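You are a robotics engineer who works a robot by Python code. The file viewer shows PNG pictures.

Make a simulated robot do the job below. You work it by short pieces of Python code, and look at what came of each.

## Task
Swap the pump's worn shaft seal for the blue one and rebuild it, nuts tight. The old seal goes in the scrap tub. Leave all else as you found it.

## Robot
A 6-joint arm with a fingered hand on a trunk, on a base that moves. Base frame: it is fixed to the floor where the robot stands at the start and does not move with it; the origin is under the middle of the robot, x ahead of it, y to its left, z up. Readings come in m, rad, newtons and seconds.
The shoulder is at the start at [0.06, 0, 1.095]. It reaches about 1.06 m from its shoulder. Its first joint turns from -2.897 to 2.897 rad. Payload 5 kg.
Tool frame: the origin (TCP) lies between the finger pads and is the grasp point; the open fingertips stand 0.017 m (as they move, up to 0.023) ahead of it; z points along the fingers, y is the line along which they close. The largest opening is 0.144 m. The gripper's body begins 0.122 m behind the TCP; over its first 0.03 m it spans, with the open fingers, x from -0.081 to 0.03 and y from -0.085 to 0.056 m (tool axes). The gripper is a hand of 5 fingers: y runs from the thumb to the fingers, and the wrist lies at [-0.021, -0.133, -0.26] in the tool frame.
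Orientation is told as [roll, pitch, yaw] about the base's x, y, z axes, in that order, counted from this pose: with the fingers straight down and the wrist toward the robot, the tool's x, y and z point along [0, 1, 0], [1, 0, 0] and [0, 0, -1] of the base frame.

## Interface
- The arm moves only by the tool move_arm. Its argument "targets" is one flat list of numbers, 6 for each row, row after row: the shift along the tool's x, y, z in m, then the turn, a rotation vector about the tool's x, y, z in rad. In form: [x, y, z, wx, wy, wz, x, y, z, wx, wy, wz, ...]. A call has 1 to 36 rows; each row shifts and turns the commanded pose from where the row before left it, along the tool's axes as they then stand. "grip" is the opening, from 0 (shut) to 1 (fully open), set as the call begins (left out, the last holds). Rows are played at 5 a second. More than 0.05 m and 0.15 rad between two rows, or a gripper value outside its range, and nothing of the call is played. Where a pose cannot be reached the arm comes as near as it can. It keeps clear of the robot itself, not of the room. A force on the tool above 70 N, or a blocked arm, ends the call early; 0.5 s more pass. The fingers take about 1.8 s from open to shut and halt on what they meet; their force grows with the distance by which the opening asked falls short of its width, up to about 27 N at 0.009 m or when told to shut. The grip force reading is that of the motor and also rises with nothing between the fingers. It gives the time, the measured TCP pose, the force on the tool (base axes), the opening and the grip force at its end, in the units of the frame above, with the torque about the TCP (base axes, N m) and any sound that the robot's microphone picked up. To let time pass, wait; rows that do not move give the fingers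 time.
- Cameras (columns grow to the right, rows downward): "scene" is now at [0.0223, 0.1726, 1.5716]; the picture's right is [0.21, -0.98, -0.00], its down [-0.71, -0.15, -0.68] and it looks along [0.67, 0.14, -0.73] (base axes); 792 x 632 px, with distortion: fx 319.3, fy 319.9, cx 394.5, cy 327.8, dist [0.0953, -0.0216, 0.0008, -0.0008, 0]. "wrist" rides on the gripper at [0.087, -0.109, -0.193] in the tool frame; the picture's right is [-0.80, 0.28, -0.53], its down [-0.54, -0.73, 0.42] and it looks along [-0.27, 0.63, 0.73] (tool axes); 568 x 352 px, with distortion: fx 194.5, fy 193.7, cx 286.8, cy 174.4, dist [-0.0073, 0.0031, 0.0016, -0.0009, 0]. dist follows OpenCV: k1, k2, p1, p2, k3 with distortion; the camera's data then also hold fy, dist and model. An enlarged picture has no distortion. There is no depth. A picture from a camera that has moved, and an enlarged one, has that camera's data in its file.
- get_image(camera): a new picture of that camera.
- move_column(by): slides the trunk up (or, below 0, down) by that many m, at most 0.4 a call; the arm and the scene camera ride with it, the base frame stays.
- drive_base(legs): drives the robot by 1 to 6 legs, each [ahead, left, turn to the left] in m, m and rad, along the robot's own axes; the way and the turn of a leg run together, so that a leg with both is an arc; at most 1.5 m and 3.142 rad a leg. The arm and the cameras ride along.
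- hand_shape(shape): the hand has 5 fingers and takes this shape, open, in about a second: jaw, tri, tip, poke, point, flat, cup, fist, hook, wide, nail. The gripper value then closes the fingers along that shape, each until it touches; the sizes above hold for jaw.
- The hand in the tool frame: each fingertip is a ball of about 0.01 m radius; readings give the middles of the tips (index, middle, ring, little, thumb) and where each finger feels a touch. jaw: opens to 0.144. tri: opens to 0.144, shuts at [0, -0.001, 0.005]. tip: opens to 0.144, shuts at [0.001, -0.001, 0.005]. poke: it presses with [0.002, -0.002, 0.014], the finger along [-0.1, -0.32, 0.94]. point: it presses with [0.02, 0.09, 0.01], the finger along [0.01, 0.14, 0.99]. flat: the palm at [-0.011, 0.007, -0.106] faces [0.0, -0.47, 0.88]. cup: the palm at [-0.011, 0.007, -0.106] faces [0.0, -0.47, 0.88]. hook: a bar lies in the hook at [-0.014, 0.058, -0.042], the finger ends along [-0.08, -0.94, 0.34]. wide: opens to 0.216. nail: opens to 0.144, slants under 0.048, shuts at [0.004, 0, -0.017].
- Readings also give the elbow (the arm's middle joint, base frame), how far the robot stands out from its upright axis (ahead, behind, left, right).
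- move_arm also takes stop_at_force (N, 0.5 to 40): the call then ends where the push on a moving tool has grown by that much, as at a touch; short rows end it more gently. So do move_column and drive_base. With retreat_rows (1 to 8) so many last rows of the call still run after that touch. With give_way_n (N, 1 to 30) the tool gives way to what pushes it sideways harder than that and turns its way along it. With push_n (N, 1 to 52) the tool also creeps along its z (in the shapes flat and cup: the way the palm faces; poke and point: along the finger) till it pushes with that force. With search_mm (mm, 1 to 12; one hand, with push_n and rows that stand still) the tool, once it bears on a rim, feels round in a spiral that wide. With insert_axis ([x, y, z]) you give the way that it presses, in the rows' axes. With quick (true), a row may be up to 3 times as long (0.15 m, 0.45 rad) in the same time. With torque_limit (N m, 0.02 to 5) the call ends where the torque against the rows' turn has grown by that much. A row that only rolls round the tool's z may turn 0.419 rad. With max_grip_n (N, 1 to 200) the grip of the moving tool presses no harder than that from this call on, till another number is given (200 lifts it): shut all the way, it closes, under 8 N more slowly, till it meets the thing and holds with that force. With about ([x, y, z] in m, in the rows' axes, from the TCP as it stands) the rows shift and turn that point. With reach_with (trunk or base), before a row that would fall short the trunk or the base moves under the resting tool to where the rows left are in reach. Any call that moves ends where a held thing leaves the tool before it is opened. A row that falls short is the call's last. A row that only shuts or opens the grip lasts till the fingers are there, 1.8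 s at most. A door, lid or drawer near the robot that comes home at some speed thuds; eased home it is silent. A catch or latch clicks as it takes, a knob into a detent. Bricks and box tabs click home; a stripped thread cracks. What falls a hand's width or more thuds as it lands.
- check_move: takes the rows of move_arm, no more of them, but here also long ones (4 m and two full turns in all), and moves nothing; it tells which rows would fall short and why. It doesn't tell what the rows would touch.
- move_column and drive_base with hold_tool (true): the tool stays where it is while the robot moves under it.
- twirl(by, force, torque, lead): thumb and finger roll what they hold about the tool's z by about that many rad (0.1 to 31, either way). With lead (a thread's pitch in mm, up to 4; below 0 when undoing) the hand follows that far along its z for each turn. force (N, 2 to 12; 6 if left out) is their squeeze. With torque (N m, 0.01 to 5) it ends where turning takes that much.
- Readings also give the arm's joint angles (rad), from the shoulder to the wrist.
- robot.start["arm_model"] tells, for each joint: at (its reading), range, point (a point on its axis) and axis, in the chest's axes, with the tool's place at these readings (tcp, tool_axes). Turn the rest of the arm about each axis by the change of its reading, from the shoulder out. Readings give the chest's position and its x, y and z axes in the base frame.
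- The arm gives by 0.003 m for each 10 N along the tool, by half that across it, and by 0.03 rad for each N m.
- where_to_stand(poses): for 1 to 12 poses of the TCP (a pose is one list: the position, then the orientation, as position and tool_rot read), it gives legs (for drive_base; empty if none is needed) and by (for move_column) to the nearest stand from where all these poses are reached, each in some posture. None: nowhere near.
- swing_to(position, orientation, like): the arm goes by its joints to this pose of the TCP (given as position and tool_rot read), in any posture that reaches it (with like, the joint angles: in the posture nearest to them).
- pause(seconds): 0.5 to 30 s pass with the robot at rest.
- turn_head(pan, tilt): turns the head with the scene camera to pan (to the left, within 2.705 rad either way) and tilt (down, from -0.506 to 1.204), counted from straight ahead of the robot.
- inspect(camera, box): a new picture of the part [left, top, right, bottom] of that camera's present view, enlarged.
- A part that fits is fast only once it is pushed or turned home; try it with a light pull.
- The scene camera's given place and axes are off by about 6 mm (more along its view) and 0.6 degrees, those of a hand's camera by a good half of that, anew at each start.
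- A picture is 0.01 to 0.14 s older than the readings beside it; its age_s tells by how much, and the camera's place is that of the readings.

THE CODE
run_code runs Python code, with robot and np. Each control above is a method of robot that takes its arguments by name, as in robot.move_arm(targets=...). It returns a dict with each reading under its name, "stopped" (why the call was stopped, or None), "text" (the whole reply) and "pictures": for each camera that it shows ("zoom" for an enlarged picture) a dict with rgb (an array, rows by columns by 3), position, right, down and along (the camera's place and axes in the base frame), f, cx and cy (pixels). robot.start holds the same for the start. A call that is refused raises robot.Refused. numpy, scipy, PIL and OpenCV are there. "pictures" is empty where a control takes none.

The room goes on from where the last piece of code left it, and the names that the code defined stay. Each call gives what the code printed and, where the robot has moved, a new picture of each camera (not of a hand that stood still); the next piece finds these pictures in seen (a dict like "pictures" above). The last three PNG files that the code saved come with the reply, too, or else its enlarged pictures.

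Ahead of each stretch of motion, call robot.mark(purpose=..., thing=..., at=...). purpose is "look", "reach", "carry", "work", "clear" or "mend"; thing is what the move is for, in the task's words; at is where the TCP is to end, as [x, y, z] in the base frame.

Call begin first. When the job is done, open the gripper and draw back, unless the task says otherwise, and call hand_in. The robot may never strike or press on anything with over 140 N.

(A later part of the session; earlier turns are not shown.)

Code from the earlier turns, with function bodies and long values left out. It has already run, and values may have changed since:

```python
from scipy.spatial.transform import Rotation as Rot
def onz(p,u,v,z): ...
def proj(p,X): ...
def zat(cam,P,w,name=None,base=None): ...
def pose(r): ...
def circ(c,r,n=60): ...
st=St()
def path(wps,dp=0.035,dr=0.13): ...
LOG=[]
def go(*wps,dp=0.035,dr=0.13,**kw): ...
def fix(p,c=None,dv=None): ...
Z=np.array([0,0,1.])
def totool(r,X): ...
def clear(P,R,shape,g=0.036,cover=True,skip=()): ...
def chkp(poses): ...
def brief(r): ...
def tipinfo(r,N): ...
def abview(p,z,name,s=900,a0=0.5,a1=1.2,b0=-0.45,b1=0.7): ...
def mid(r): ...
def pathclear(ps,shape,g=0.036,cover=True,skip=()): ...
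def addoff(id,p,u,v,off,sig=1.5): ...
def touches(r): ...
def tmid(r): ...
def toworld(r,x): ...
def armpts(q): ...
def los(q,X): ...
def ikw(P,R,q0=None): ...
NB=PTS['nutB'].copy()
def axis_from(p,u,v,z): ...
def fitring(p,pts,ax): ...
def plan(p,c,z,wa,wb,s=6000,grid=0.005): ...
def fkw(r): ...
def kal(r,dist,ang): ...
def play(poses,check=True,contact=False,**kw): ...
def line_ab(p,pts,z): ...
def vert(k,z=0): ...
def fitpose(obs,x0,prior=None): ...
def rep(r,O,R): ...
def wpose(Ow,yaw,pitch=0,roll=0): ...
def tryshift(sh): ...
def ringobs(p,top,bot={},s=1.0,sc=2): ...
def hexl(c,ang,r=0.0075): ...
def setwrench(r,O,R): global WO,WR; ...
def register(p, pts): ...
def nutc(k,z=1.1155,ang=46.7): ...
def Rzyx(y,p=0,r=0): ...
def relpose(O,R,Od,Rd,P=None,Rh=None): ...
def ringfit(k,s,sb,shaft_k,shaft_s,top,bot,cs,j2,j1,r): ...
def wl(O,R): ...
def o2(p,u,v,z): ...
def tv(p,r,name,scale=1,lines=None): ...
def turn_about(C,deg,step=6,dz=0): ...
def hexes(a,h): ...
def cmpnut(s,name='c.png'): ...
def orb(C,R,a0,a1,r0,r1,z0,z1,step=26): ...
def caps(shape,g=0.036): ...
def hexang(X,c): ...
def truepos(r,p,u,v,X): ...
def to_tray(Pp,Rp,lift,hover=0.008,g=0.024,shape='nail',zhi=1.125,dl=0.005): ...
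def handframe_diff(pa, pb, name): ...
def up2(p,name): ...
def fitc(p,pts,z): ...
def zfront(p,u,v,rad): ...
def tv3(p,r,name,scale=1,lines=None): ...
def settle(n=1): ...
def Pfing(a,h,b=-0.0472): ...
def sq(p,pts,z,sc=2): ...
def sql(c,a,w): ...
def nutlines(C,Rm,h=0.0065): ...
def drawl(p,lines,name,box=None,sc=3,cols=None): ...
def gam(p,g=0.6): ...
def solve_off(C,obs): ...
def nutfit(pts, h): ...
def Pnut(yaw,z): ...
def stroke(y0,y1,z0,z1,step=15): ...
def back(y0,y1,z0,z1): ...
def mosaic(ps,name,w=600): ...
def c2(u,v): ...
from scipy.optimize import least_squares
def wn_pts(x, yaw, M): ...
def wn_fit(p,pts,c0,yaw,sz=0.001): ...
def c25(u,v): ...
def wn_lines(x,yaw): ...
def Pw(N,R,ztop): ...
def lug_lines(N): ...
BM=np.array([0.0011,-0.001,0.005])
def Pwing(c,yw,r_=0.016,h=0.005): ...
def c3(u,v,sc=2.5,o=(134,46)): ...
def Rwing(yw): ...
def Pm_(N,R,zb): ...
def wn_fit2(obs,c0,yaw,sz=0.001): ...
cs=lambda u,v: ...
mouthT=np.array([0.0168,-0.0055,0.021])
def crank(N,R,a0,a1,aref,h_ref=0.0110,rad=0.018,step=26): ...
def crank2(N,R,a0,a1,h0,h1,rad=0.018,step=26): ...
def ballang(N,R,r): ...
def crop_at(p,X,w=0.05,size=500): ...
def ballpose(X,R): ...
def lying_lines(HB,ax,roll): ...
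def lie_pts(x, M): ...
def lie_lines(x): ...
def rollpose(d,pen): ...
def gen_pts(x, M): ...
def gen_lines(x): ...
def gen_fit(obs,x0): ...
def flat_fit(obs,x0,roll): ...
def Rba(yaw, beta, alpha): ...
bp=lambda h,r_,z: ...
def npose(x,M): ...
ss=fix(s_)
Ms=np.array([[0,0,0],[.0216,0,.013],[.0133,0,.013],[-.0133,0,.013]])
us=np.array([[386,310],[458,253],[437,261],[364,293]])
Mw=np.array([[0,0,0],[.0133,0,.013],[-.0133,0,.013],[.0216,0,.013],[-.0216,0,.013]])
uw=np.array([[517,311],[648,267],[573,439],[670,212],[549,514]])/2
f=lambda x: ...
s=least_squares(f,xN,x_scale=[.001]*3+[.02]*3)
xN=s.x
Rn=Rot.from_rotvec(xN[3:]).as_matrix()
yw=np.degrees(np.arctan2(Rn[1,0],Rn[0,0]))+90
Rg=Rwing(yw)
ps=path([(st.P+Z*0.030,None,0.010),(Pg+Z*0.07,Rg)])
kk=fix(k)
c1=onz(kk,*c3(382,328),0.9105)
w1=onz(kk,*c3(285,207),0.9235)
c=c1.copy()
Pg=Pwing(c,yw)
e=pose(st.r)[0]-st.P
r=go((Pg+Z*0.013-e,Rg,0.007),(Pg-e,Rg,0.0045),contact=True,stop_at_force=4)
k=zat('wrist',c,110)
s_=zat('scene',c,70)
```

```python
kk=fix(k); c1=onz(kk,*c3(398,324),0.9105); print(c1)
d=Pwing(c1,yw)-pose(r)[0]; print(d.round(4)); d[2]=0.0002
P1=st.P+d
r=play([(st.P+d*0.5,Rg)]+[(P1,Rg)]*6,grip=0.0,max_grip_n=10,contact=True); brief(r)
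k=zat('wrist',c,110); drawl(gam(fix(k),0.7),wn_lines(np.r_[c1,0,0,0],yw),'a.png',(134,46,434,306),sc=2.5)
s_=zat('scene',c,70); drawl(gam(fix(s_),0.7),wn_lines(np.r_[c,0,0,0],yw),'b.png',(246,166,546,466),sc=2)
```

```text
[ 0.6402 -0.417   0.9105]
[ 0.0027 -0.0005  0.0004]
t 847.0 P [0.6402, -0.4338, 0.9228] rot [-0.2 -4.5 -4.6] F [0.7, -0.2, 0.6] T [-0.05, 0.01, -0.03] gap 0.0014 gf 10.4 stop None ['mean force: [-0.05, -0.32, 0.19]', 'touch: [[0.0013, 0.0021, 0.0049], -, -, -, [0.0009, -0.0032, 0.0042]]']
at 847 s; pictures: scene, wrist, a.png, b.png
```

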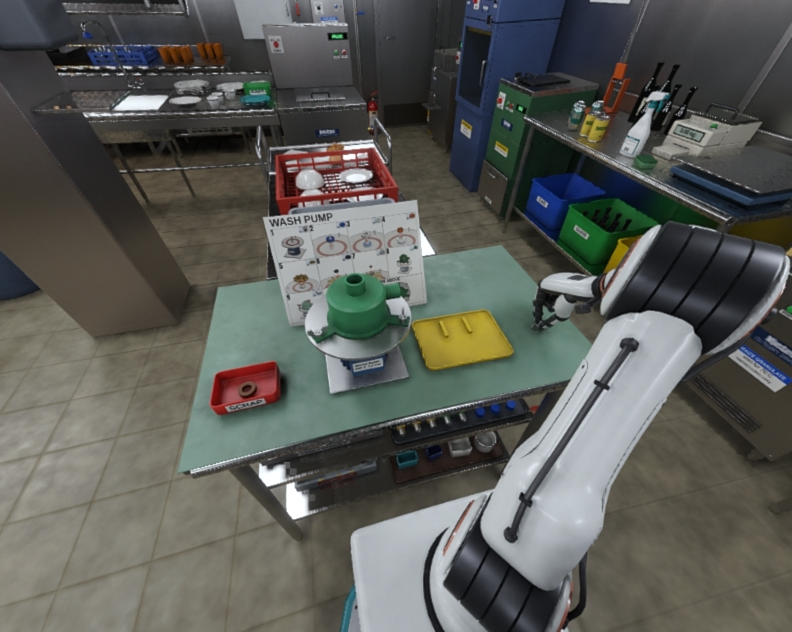

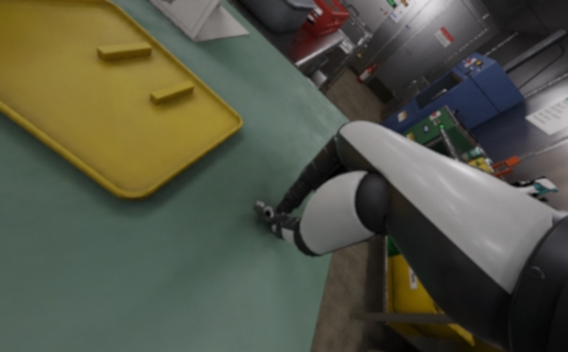

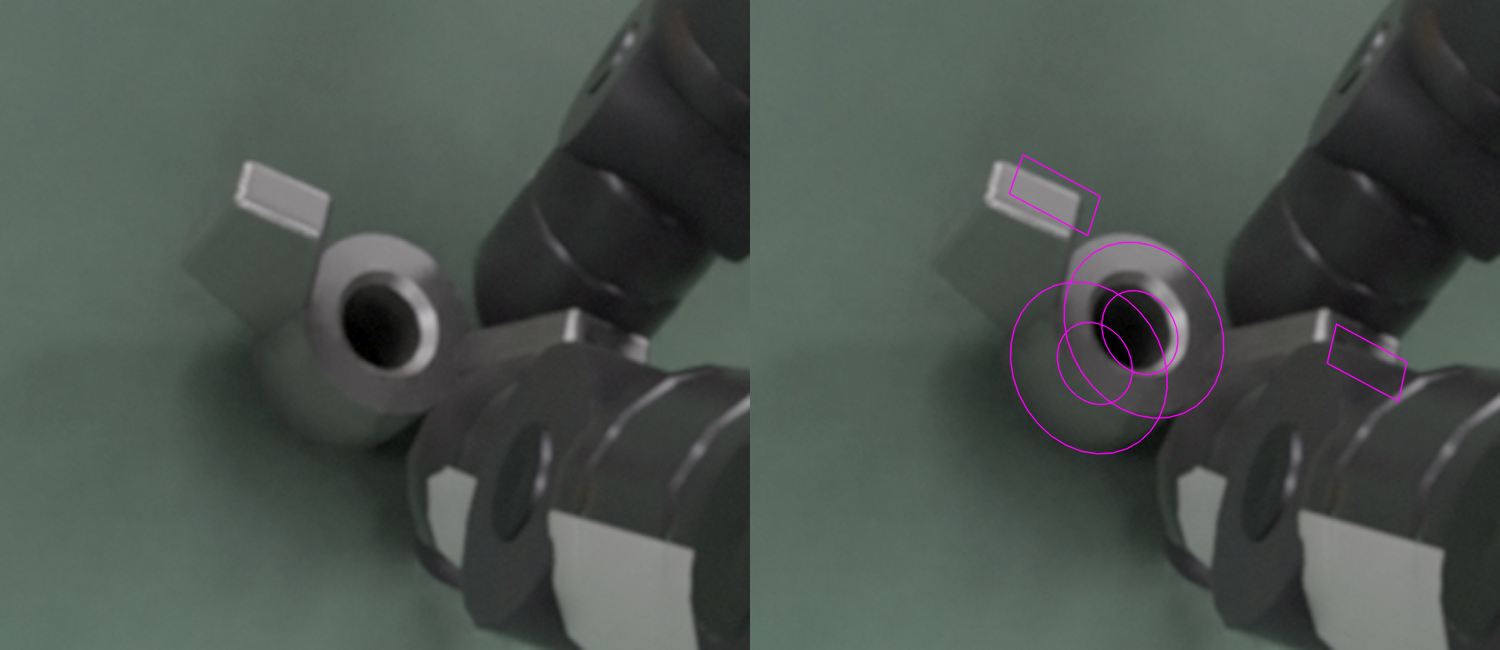

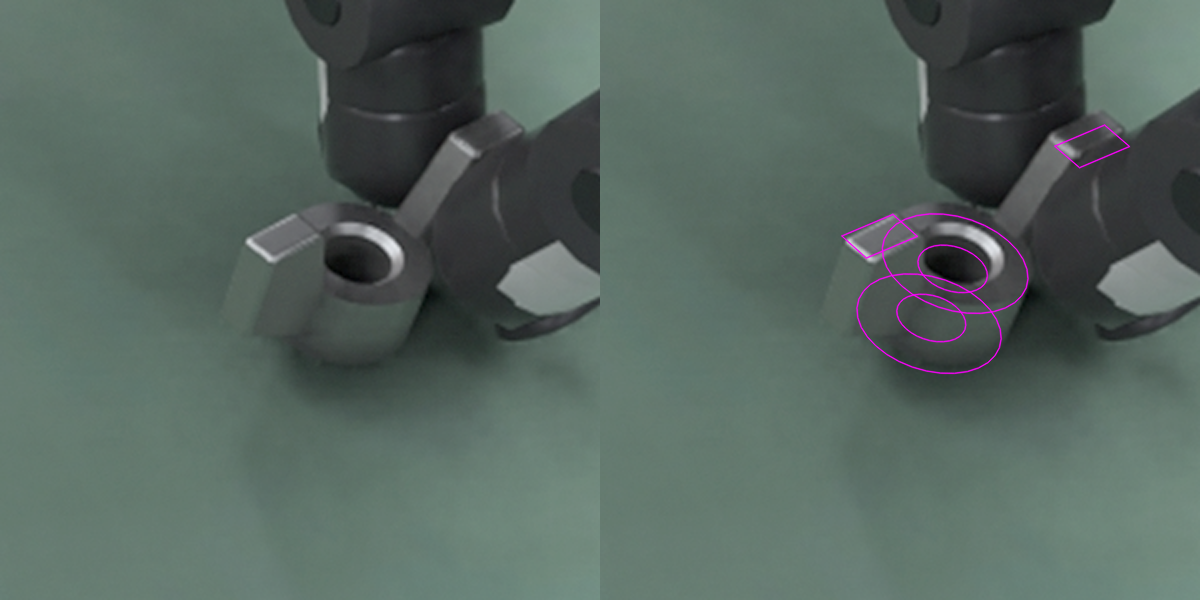

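```python
ywB=60; RB=Rwing(ywB)
print(mouthT)
PB=Pm_(NB,RB,1.077); print(PB)
robot.mark(purpose='carry',thing='third wing nut',at=[float(x) for x in Pm_(NB,RB,1.0675)])
r=go((st.P+Z*0.008,None,0.004),(st.P+Z*0.03,None,0.011)); brief(r)
c2=toworld(r,totool(LOG[-2],c1)); 
k=zat('wrist',c2,110); drawl(gam(fix(k),0.7),wn_lines(np.r_[c2,0,0,0],yw),'a.png',(134,46,434,306),sc=2.5)
s_=zat('scene',c2,70); drawl(gam(fix(s_),0.7),wn_lines(np.r_[c2,0,0,0],yw),'b.png',(246,166,546,466),sc=2)
```

```text
[ 0.0168 -0.0055  0.021 ]
[0.8965 0.0294 1.0984]
t 848.7 P [0.6404, -0.4351, 0.9515] rot [-0.2 -4.5 -4.6] F [-0.6, -0.3, 0.3] T [-0.01, -0.01, -0.01] gap 0.0014 gf 10.3 stop None ['touch: [[0.0005, 0.002, 0.0047], -, -, -, [0.0014, -0.0026, 0.0038]]']
at 849 s; pictures: scene, wrist, a.png, b.png
```

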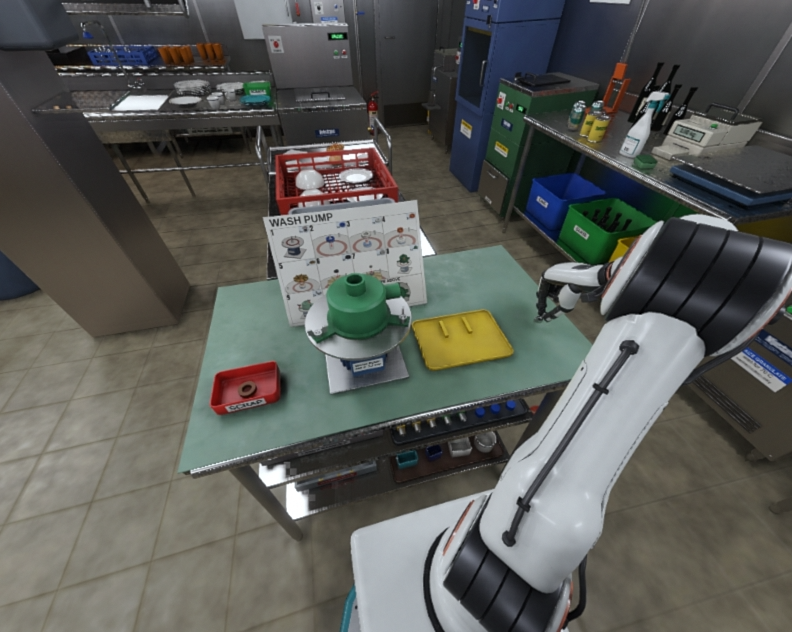

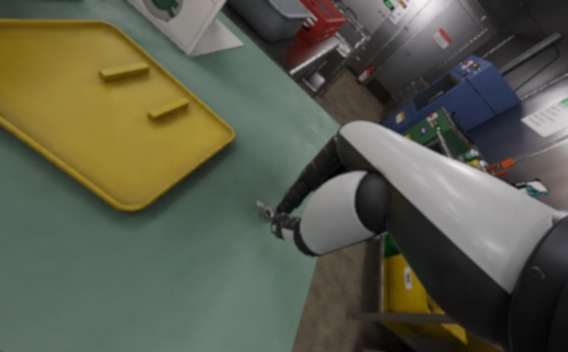

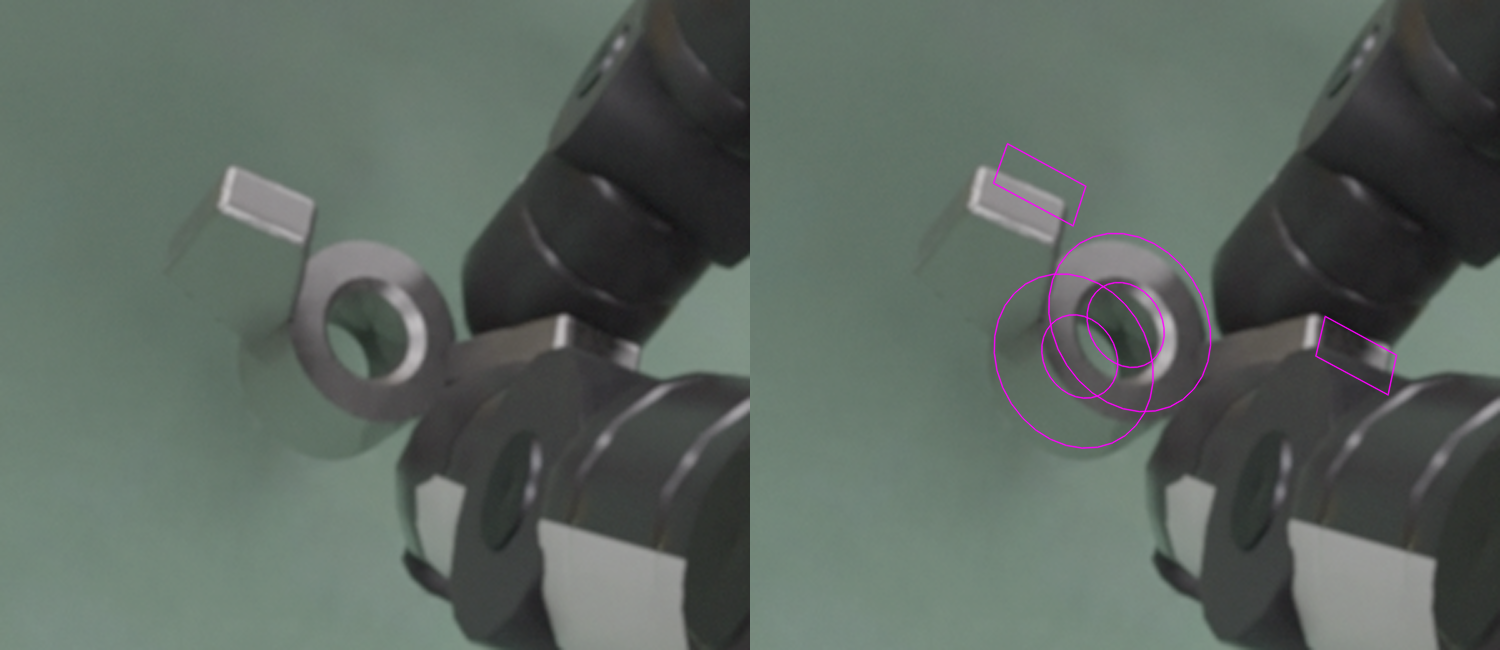

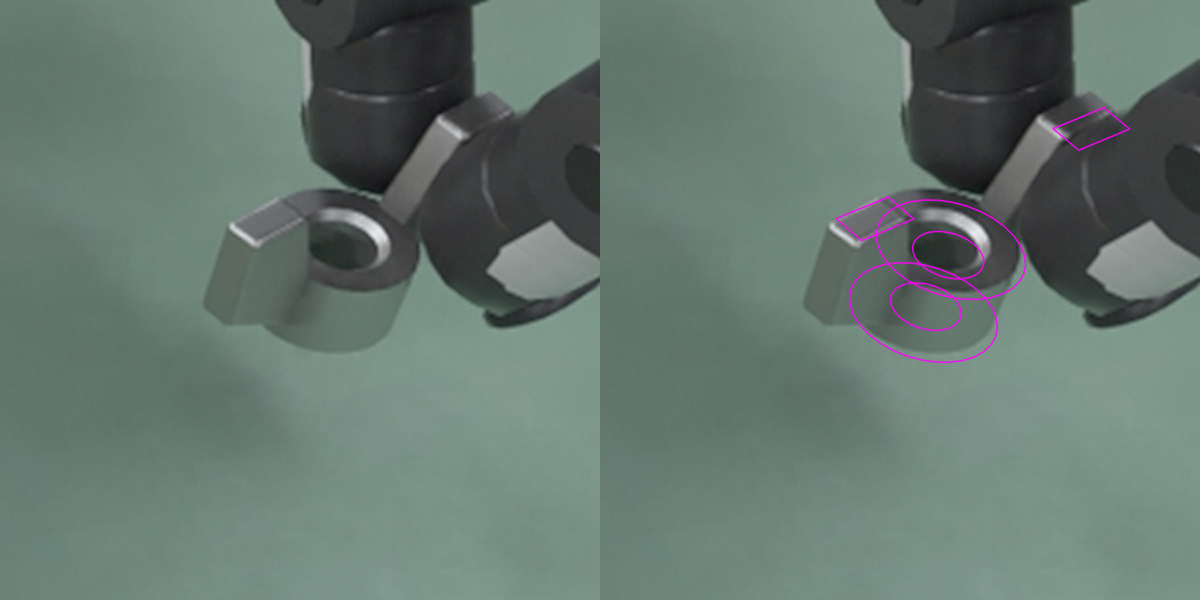

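```python
kk=fix(k); ss=fix(s_)
pw=[c3(*q) if q else None for q in [(231,164),(317,202),(304,244),(216,207),(561,312),(553,349),None,None,(373,331),(163,273)]]
psn=[c3(*q,sc=2,o=(246,166)) if q else None for q in [(229,226),(281,196),(305,217),(253,247),(438,116),(462,140),(490,92),(513,113),(345,240),(226,324)]]
x_,m_=wn_fit2([(kk,pw,(0,0),0.7),(ss,psn,(0,0),1.0)],c2,yw)
x1,m1=wn_fit2([(kk,pw,(0,0),0.7)],c2,yw)
print(totool(r,m_),totool(r,m1))
axn=wn_pts(x_,yw,np.array([0,0,1.]))[0]-x_[:3]; axT=axn@pose(r)[1]; print(axn.round(3),axT.round(3))
PW0=pw
```

```text
hub top [ 0.6404 -0.4184  0.9385] tilt [ 0.5 -3.4  3.7] mouth [ 0.6403 -0.419   0.9275] res [ 2.3 -2.6  0.2 -4.1  1.9 -4.9  4.4 -3.9  4.6 -5.4  5.4 -3.4  2.6 -4.6 -1.6 -5.2  2.2  6.2  1.2  7.7  2.7  7.6  3.8  6.2  1.6  4.7  3.3  3.   0.   3.5  2.2
  3.2  1.8  6.3  2.5  8.6]
hub top [ 0.6408 -0.4192  0.9362] tilt [ 0.9 -4.1  2.8] mouth [ 0.6406 -0.42    0.9253] res [ 0.2  1.5 -2.3  0.1 -0.9 -1.1  2.1 -0.3  1.4 -0.5  1.9  1.2  0.6  0.2 -2.7 -1.2]
[ 0.0161 -0.0033  0.0237] [ 0.0152 -0.003   0.026 ]
[0.009 0.059 0.998] [ 0.055  0.082 -0.995]
at 849 s; pictures: none, as the robot has not moved
```

```python
mouthT=np.array([0.0155,-0.003,0.0245])
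def level(R,axT):
    a=R@axT; v=np.cross(a,Z); return Rot.from_rotvec(v/np.linalg.norm(v)*np.arccos(a@Z/np.linalg.norm(a))).as_matrix()@R
for y_ in (50,55,60,65,70,75):
    R_=level(Rwing(y_),axT); print(y_,clear(Pm_(NB,R_,1.0645),R_,'tip',0.024,skip=('plate',)),clear(Pm_(NB,R_,1.0645),R_,'tip',0.002))
ywB=62; RB=level(Rwing(ywB),axT); PB=Pm_(NB,RB,1.078)
ps=path([(st.P+np.array([0.02,0.02,0.07]),None),((0.77,-0.25,1.14),level(Rwing(40),axT)),((0.875,-0.06,1.17),RB),(PB+Z*0.035,RB,0.025),(PB,RB,0.008)],dp=0.03,dr=0.1)
print(len(ps),chkp(ps),[clear(P,R,'tip',0.002) for P,R in ps[8::2]])
```

```text
50 (0.0289, 'cover') (0.0229, 'plate')
55 (0.0331, 'cover') (0.0229, 'plate')
60 (0.0372, 'cover') (0.0229, 'plate')
65 (0.0412, 'cover') (0.0229, 'plate')
70 (0.0432, 'cover') (0.0229, 'plate')
75 (0.0448, 'cover') (0.0229, 'plate')
28 every row is in reach [(0.1945, 'table'), (0.1757, 'sheet'), (0.1487, 'pipe'), (0.1136, 'pipe'), (0.0952, 'pipe'), (0.0831, 'cover'), (0.058, 'cover'), (0.042, 'cover'), (0.0411, 'cover'), (0.0398, 'cover')]
at 849 s; pictures: scene, wrist
```

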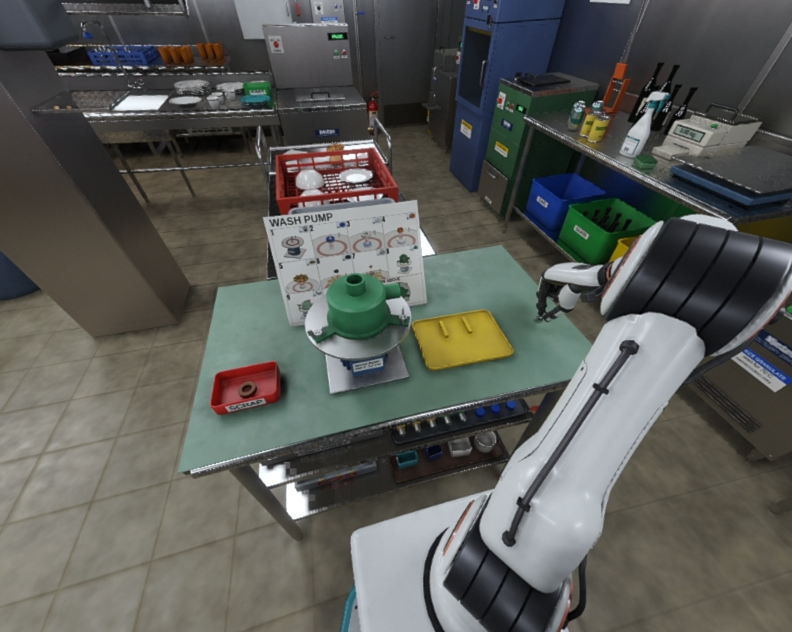

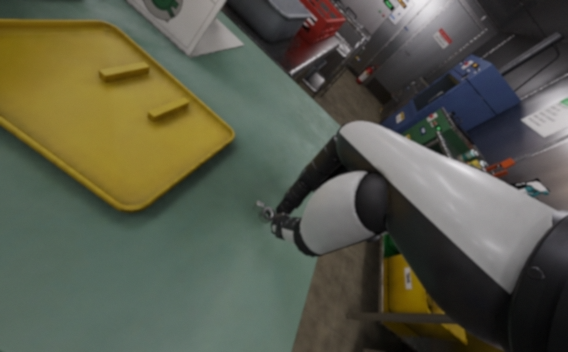

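```python
ps=path([(st.P+np.array([0.02,0.02,0.07]),None),((0.77,-0.25,1.14),level(Rwing(40),axT)),((0.875,-0.06,1.17),RB),(PB+Z*0.04,RB,0.025),(PB+Z*0.018,RB,0.008)],dp=0.03,dr=0.1)
r=play(ps); brief(r)
m_=toworld(r,mouthT); print(m_)
k=zat('wrist',(m_+NB)/2,120); drawl(gam(fix(k),0.7),wn_lines(np.r_[m_+Z*0.011,0,0,3],ywB)+lug_lines(NB),'a.png',(134,46,434,306),sc=2.5)
```

```text
t 854.7 P [0.8943, 0.0292, 1.1169] rot [ 3.  -4.7 58.2] F [0.0, -0.2, -0.4] T [0.0, -0.01, -0.01] gap 0.0022 gf 9.8 stop None ['touch: [[0.0008, 0.0018, 0.0052], -, -, -, [0.0018, -0.0033, 0.004]]']
[0.8795 0.0371 1.0931]
at 855 s; pictures: scene, wrist, a.png
```

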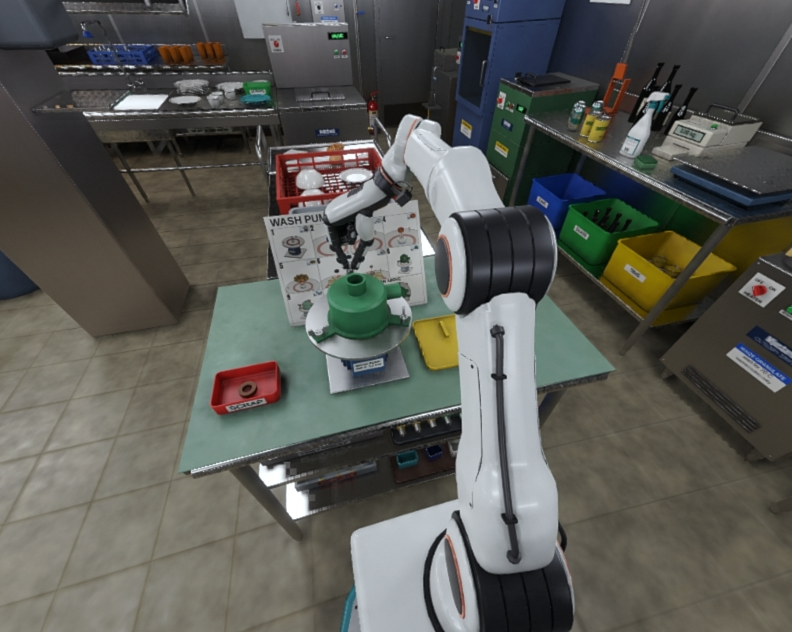

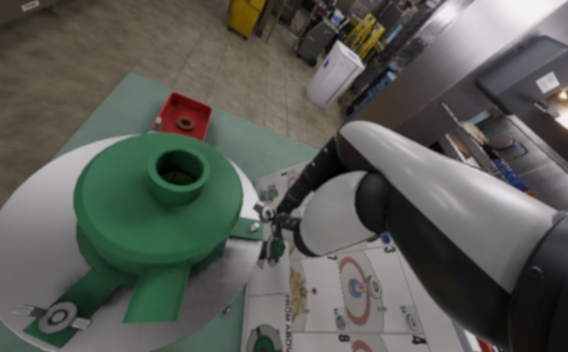

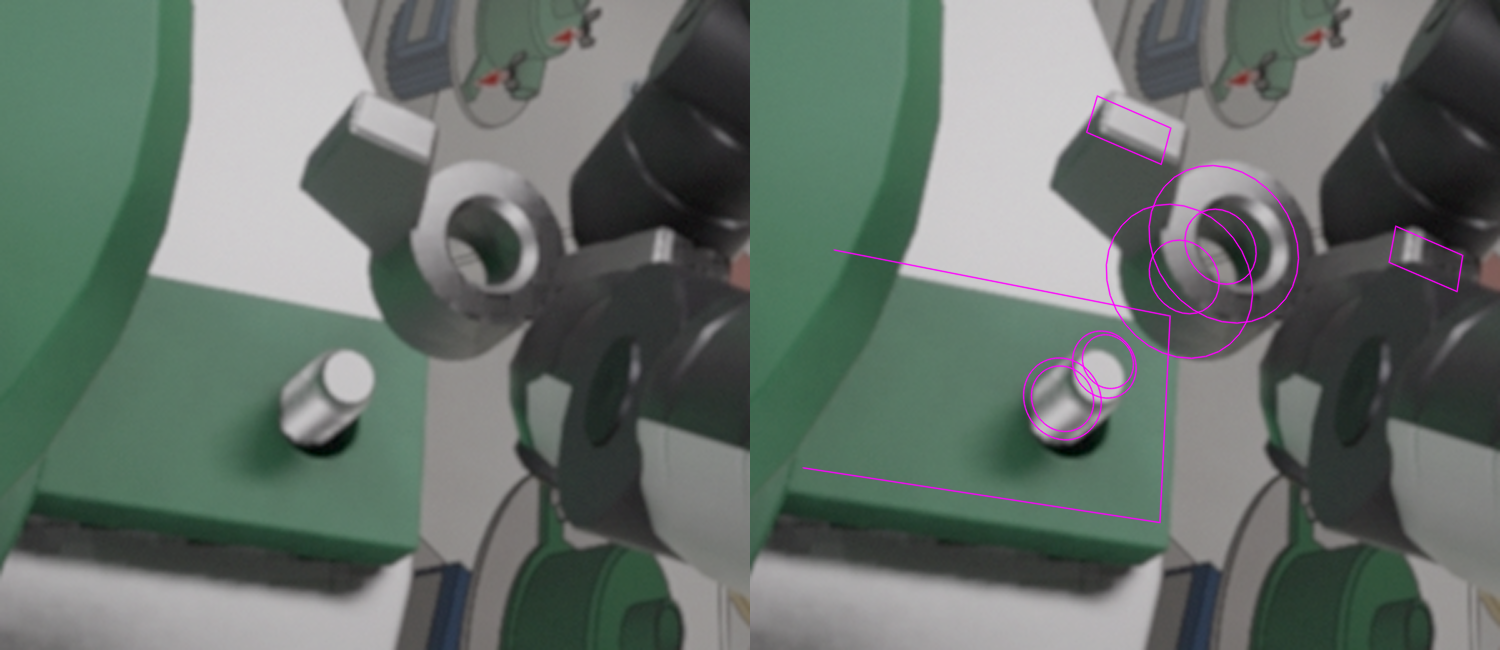

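```python
kk=fix(k)
for z in (1.071,1.070,1.069): print('top',onz(kk,*c3(349,376),z).round(4))
print('foot',onz(kk,*c3(311,411),1.0576).round(4), kk['position'].round(4))
pw=[c3(*q) if q else None for q in [(361,91),(438,122),(429,162),(349,128),(657,226),(652,262),None,None,(487,242),(300,188)]]
x1,m1=wn_fit2([(kk,pw,(0,0),0.7)],m_+Z*0.011,ywB)
print(totool(r,m1), st.P, pose(r)[0]-st.P)
```

```text
top [0.8789 0.0338 1.071 ]
top [0.8794 0.0341 1.07  ]
top [0.8799 0.0344 1.069 ]
foot [0.8799 0.0339 1.0576] [ 0.762  -0.0377  1.3077]
hub top [0.8815 0.0372 1.1036] tilt [ 1.1 -0.6  1.9] mouth [0.8815 0.037  1.0926] res [ 1.1  0.7 -1.3  1.7 -1.8 -1.   1.8 -0.3  1.  -0.1 -0.  -0.5  1.2  0.5 -1.9 -1. ]
[ 0.0137 -0.0021  0.025 ] [0.8943 0.0292 1.1169] [-0.  0. -0.]
at 855 s; pictures: none, as the robot has not moved
```

```python
NBm=np.array([0.8797,0.0340,1.0689]); mouthT=totool(r,m1+np.array([-0.0002,-0.0001,0.0004]))
P1=Pm_(NBm,st.R,1.0765)
r=go((P1+Z*0.005,None,0.0055),(P1,None,0.002),contact=True,stop_at_force=3); brief(r)
m_=toworld(r,mouthT); print(m_)
k=zat('wrist',(m_+NB)/2,100); drawl(gam(fix(k),0.7),wn_lines(np.r_[m_+Z*0.011,1,-0.6,2],ywB)+lug_lines(NBm),'a.png',(134,46,434,306),sc=2.5)
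```

```text
t 856.4 P [0.8926, 0.0258, 1.1028] rot [ 3.  -4.6 58.2] F [0.0, 0.7, -0.3] T [0.05, -0.03, -0.01] gap 0.0022 gf 10.2 stop None ['touch: [[0.0005, 0.0016, 0.0049], -, -, -, [0.0012, -0.0027, 0.0039]]']
[0.8796 0.0334 1.0789]
at 856 s; pictures: scene, wrist, a.png
```

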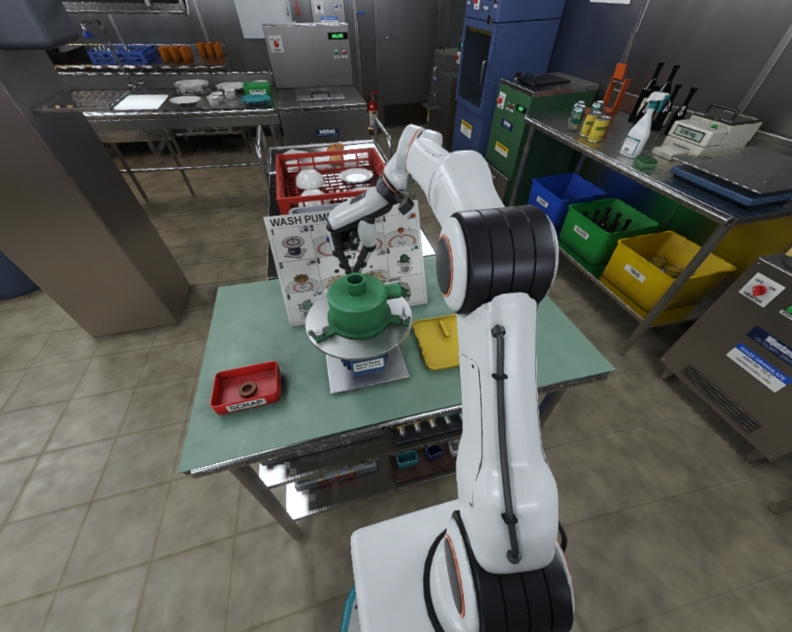

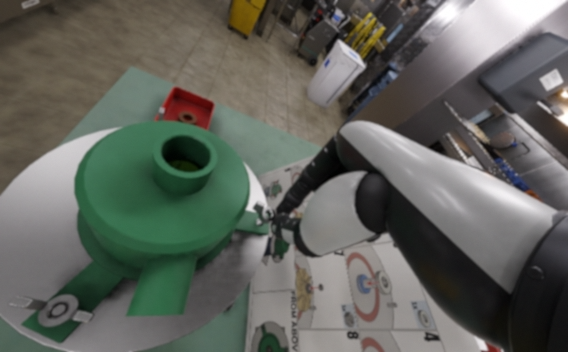

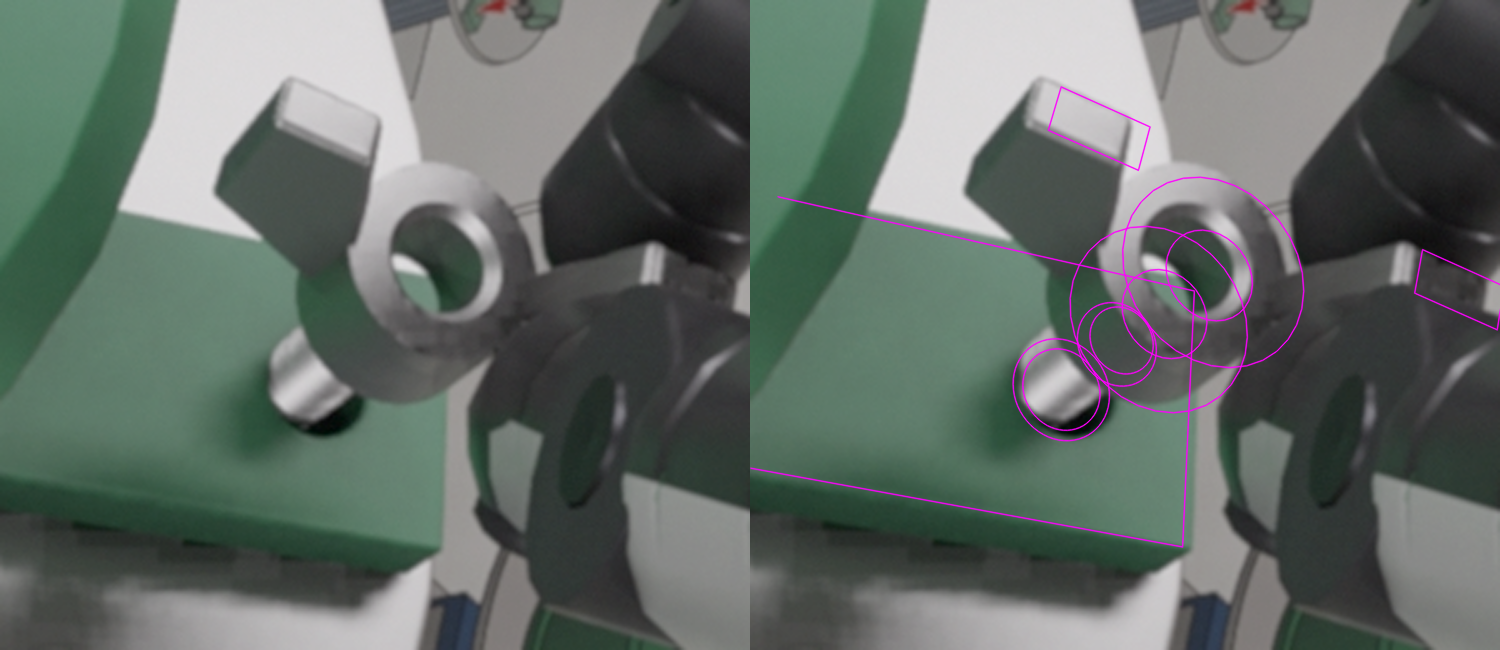

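```python
kk=fix(k)
ft=onz(kk,*c3(309,384),1.0576); print('foot',ft.round(4), kk['position'].round(4))
pw=[c3(*q) if q else None for q in [(289,75),(383,119),(370,166),(273,121),(646,241),(640,281),None,None,(441,259),(213,192)]]
for sz in (0.001,0.0003):
    x1,m1=wn_fit2([(kk,pw,(0,0),0.7)],m_+Z*0.011,ywB,sz=sz); print((m1-ft).round(4))
drawl(gam(kk,0.7),wn_lines(x1,ywB)+lug_lines(ft)+[circ(np.r_[ft[:2],m1[2]],0.0042)],'a.png',(174,86,374,246),sc=3.7)
```

```text
foot [0.8796 0.0345 1.0576] [ 0.7599 -0.0399  1.2912]
hub top [0.8788 0.0352 1.088 ] tilt [0.2 0.1 2.4] mouth [0.8787 0.0352 1.077 ] res [ 0.9  2.  -2.4 -0.4 -1.7 -2.4  2.6  0.6  1.7 -0.6  0.5  1.4  0.8  0.1 -2.3 -0.7]
[-0.0008  0.0007  0.0194]
hub top [0.8778 0.0347 1.0896] tilt [0.1 0.5 2.7] mouth [0.8777 0.0347 1.0786] res [ 0.7  1.8 -2.3 -0.6 -1.5 -2.3  2.4  0.6  2.6 -0.6  1.4  1.7  0.5 -0.1 -3.5 -0.9]
[-0.0018  0.0002  0.021 ]
at 856 s; pictures: a.png
```

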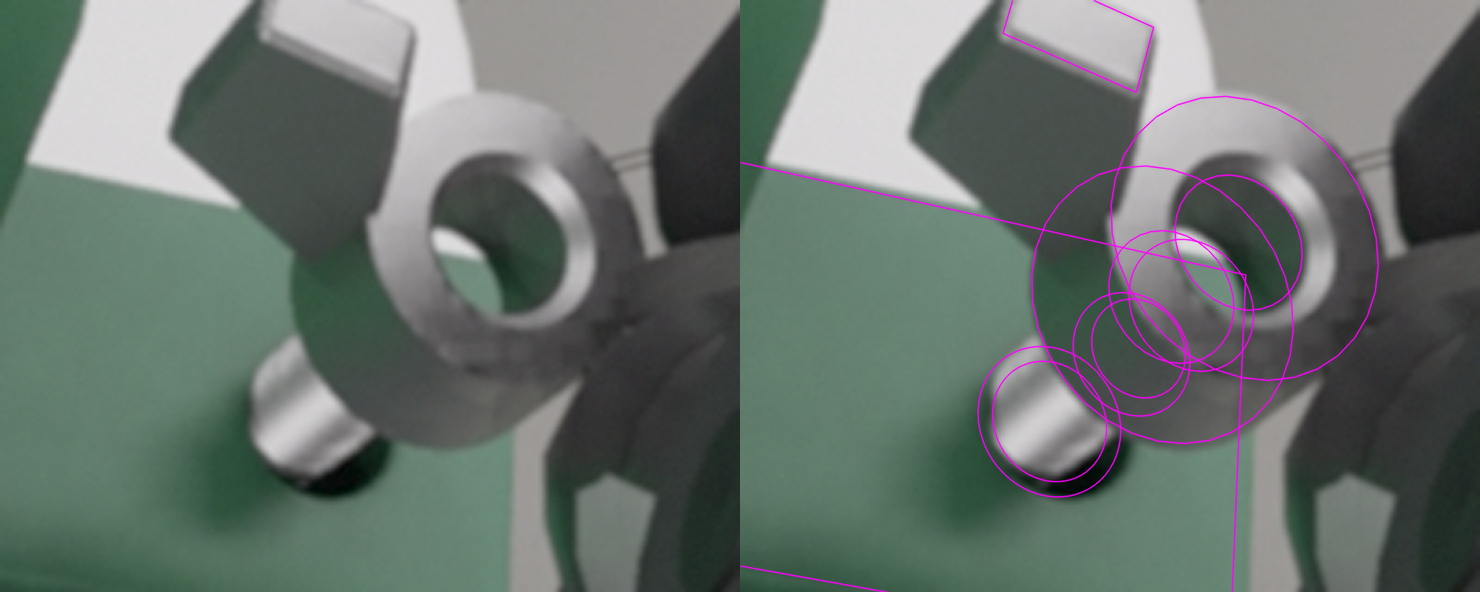

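```python
r=go((st.P+np.array([0.0007,-0.0007,-0.003]),None,0.0012),contact=True,stop_at_force=2.5); brief(r)
m_=toworld(r,mouthT); print(m_)
k=zat('wrist',(m_+NB)/2,100); kk=fix(k); drawl(gam(kk,0.7),wn_lines(np.r_[m_+Z*0.011,0.3,0,2.4],ywB)+lug_lines(NBm),'a.png',(134,46,434,306),sc=2.5)
```

```text
t 857.3 P [0.8937, 0.0247, 1.1003] rot [ 3.  -4.6 58.2] F [-0.1, -0.9, -0.9] T [0.04, 0.0, 0.0] gap 0.0017 gf 10.1 stop None ['touch: [[0.0013, 0.0021, 0.0048], -, -, -, [0.0008, -0.0035, 0.0048]]']
[0.8807 0.0323 1.0764]
at 857 s; pictures: scene, wrist, a.png
```

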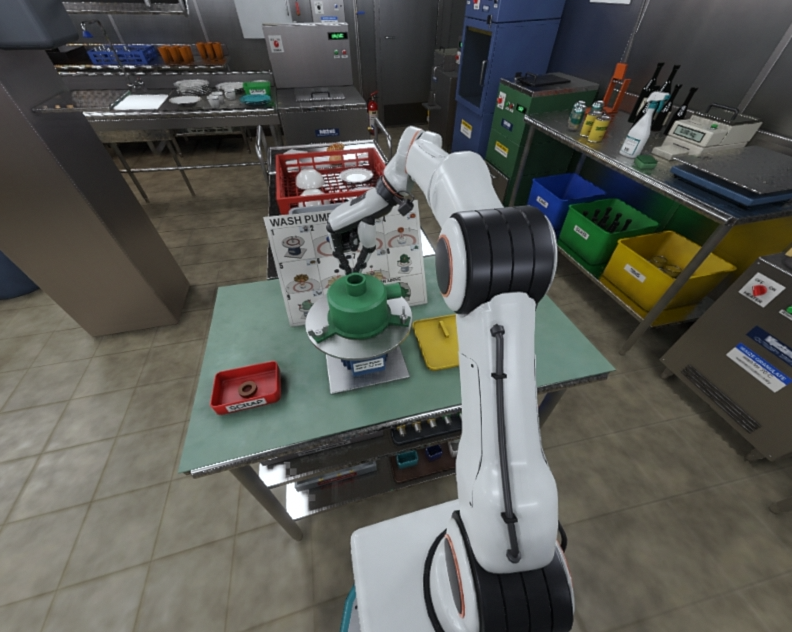

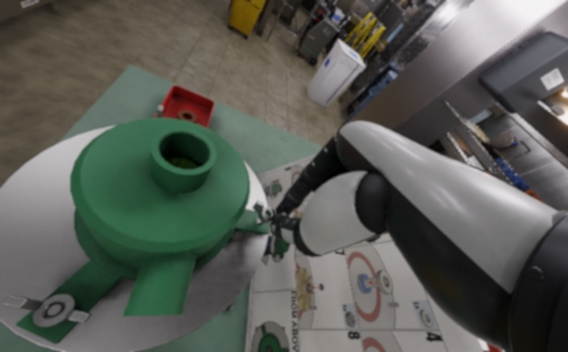

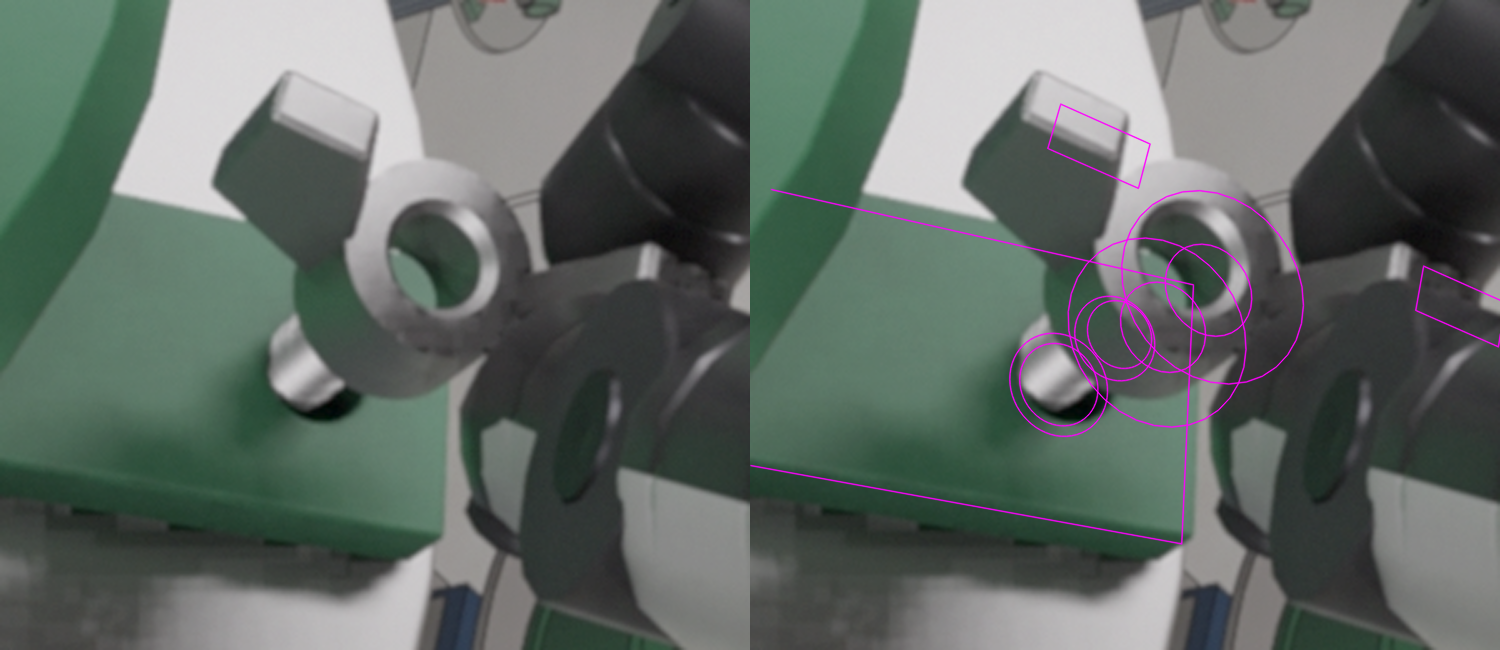

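```python
ft=onz(kk,*c3(308,369),1.0576); print('foot',ft.round(4), kk['position'].round(4))
pw=[c3(*q) if q else None for q in [(288,68),(380,113),(367,160),(271,115),(643,241),(636,281),None,None,(438,255),(211,186)]]
c0=np.r_[m_[:2],kk['position'][2]-0.2035]
for sz in (0.001,0.0003):
    x1,m1=wn_fit2([(kk,pw,(0,0),0.7)],c0,ywB,sz=sz); print((m1-ft).round(4))
drawl(gam(kk,0.7),wn_lines(x1,ywB)+lug_lines(ft)+[circ(np.r_[ft[:2],m1[2]],0.0042)],'a.png',(174,86,374,246),sc=3.7)
```

```text
foot [0.8799 0.0354 1.0576] [ 0.7619 -0.0395  1.2882]
hub top [0.8809 0.0363 1.0841] tilt [ 0.2 -0.1  1.2] mouth [0.8809 0.0363 1.0731] res [ 0.8  2.5 -1.9  0.2 -1.7 -2.2  2.5 -0.   1.2 -0.8  0.   0.8  1.   0.7 -1.8 -1.2]
[0.001  0.0008 0.0155]
hub top [0.8805 0.0361 1.0846] tilt [0.1 0.1 1.3] mouth [0.8805 0.0361 1.0736] res [ 0.7  2.4 -1.9  0.2 -1.7 -2.2  2.4  0.   1.5 -0.8  0.4  1.   0.9  0.6 -2.2 -1.3]
[0.0006 0.0006 0.016 ]
at 857 s; pictures: a.png
```

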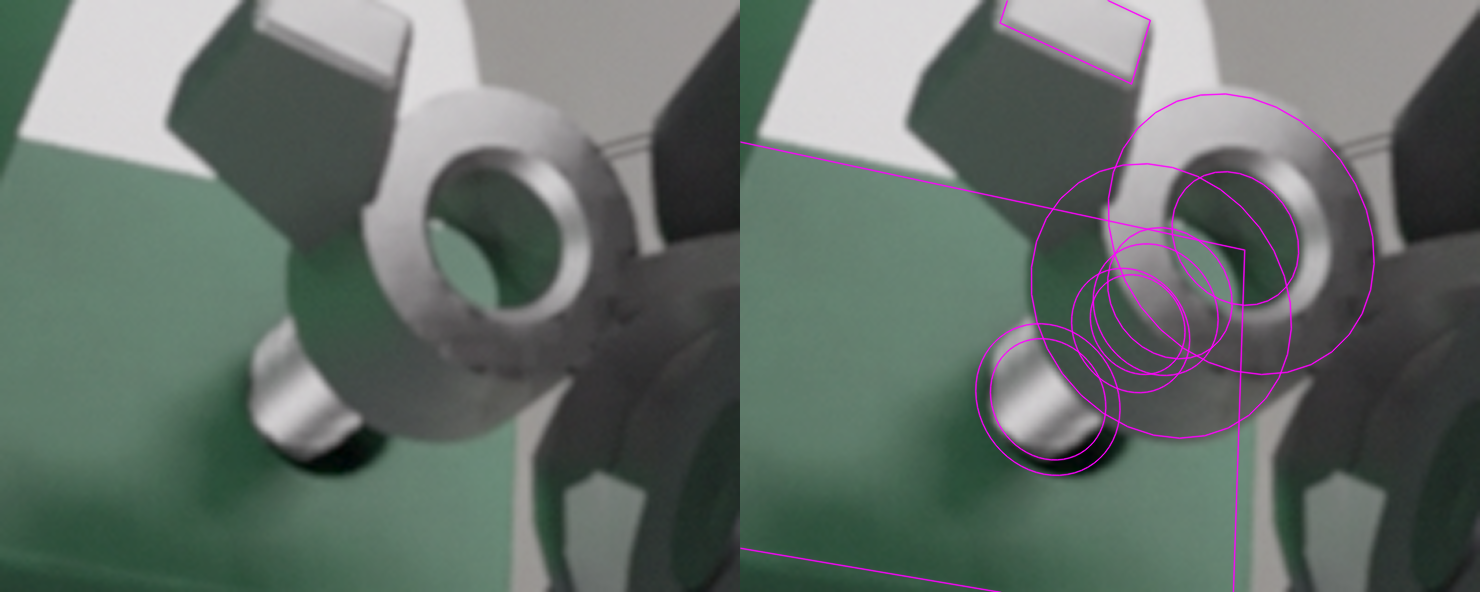

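```python
P0_=st.P.copy(); d=np.array([-0.0005,-0.0006,0])
r=go((P0_+d-Z*0.0015,None,0.0018),(P0_+d-Z*0.0102,None,0.0015),contact=True,stop_at_force=2.5); brief(r); print((st.P-P0_).round(4))
k=zat('wrist',NBm+Z*0.003,100); kk=fix(k); drawl(gam(kk,0.7),wn_lines(np.r_[NBm[:2],kk['position'][2]-0.2035,0.3,0,1.4],ywB)+lug_lines(NBm),'a.png',(134,46,434,306),sc=2.5); print(kk['position'][2]-0.2035)
```

```text
t 859.1 P [0.8936, 0.0231, 1.0895] rot [ 3.  -4.6 58.2] F [0.0, -0.1, -0.6] T [-0.01, -0.01, 0.02] gap 0.0017 gf 9.8 stop None ['touch: [[0.0007, 0.0021, 0.0046], -, -, -, [0.0006, -0.0031, 0.005]]']
[-0.0005 -0.0006 -0.0102]
1.0743387552726726
at 859 s; pictures: scene, wrist, a.png
```

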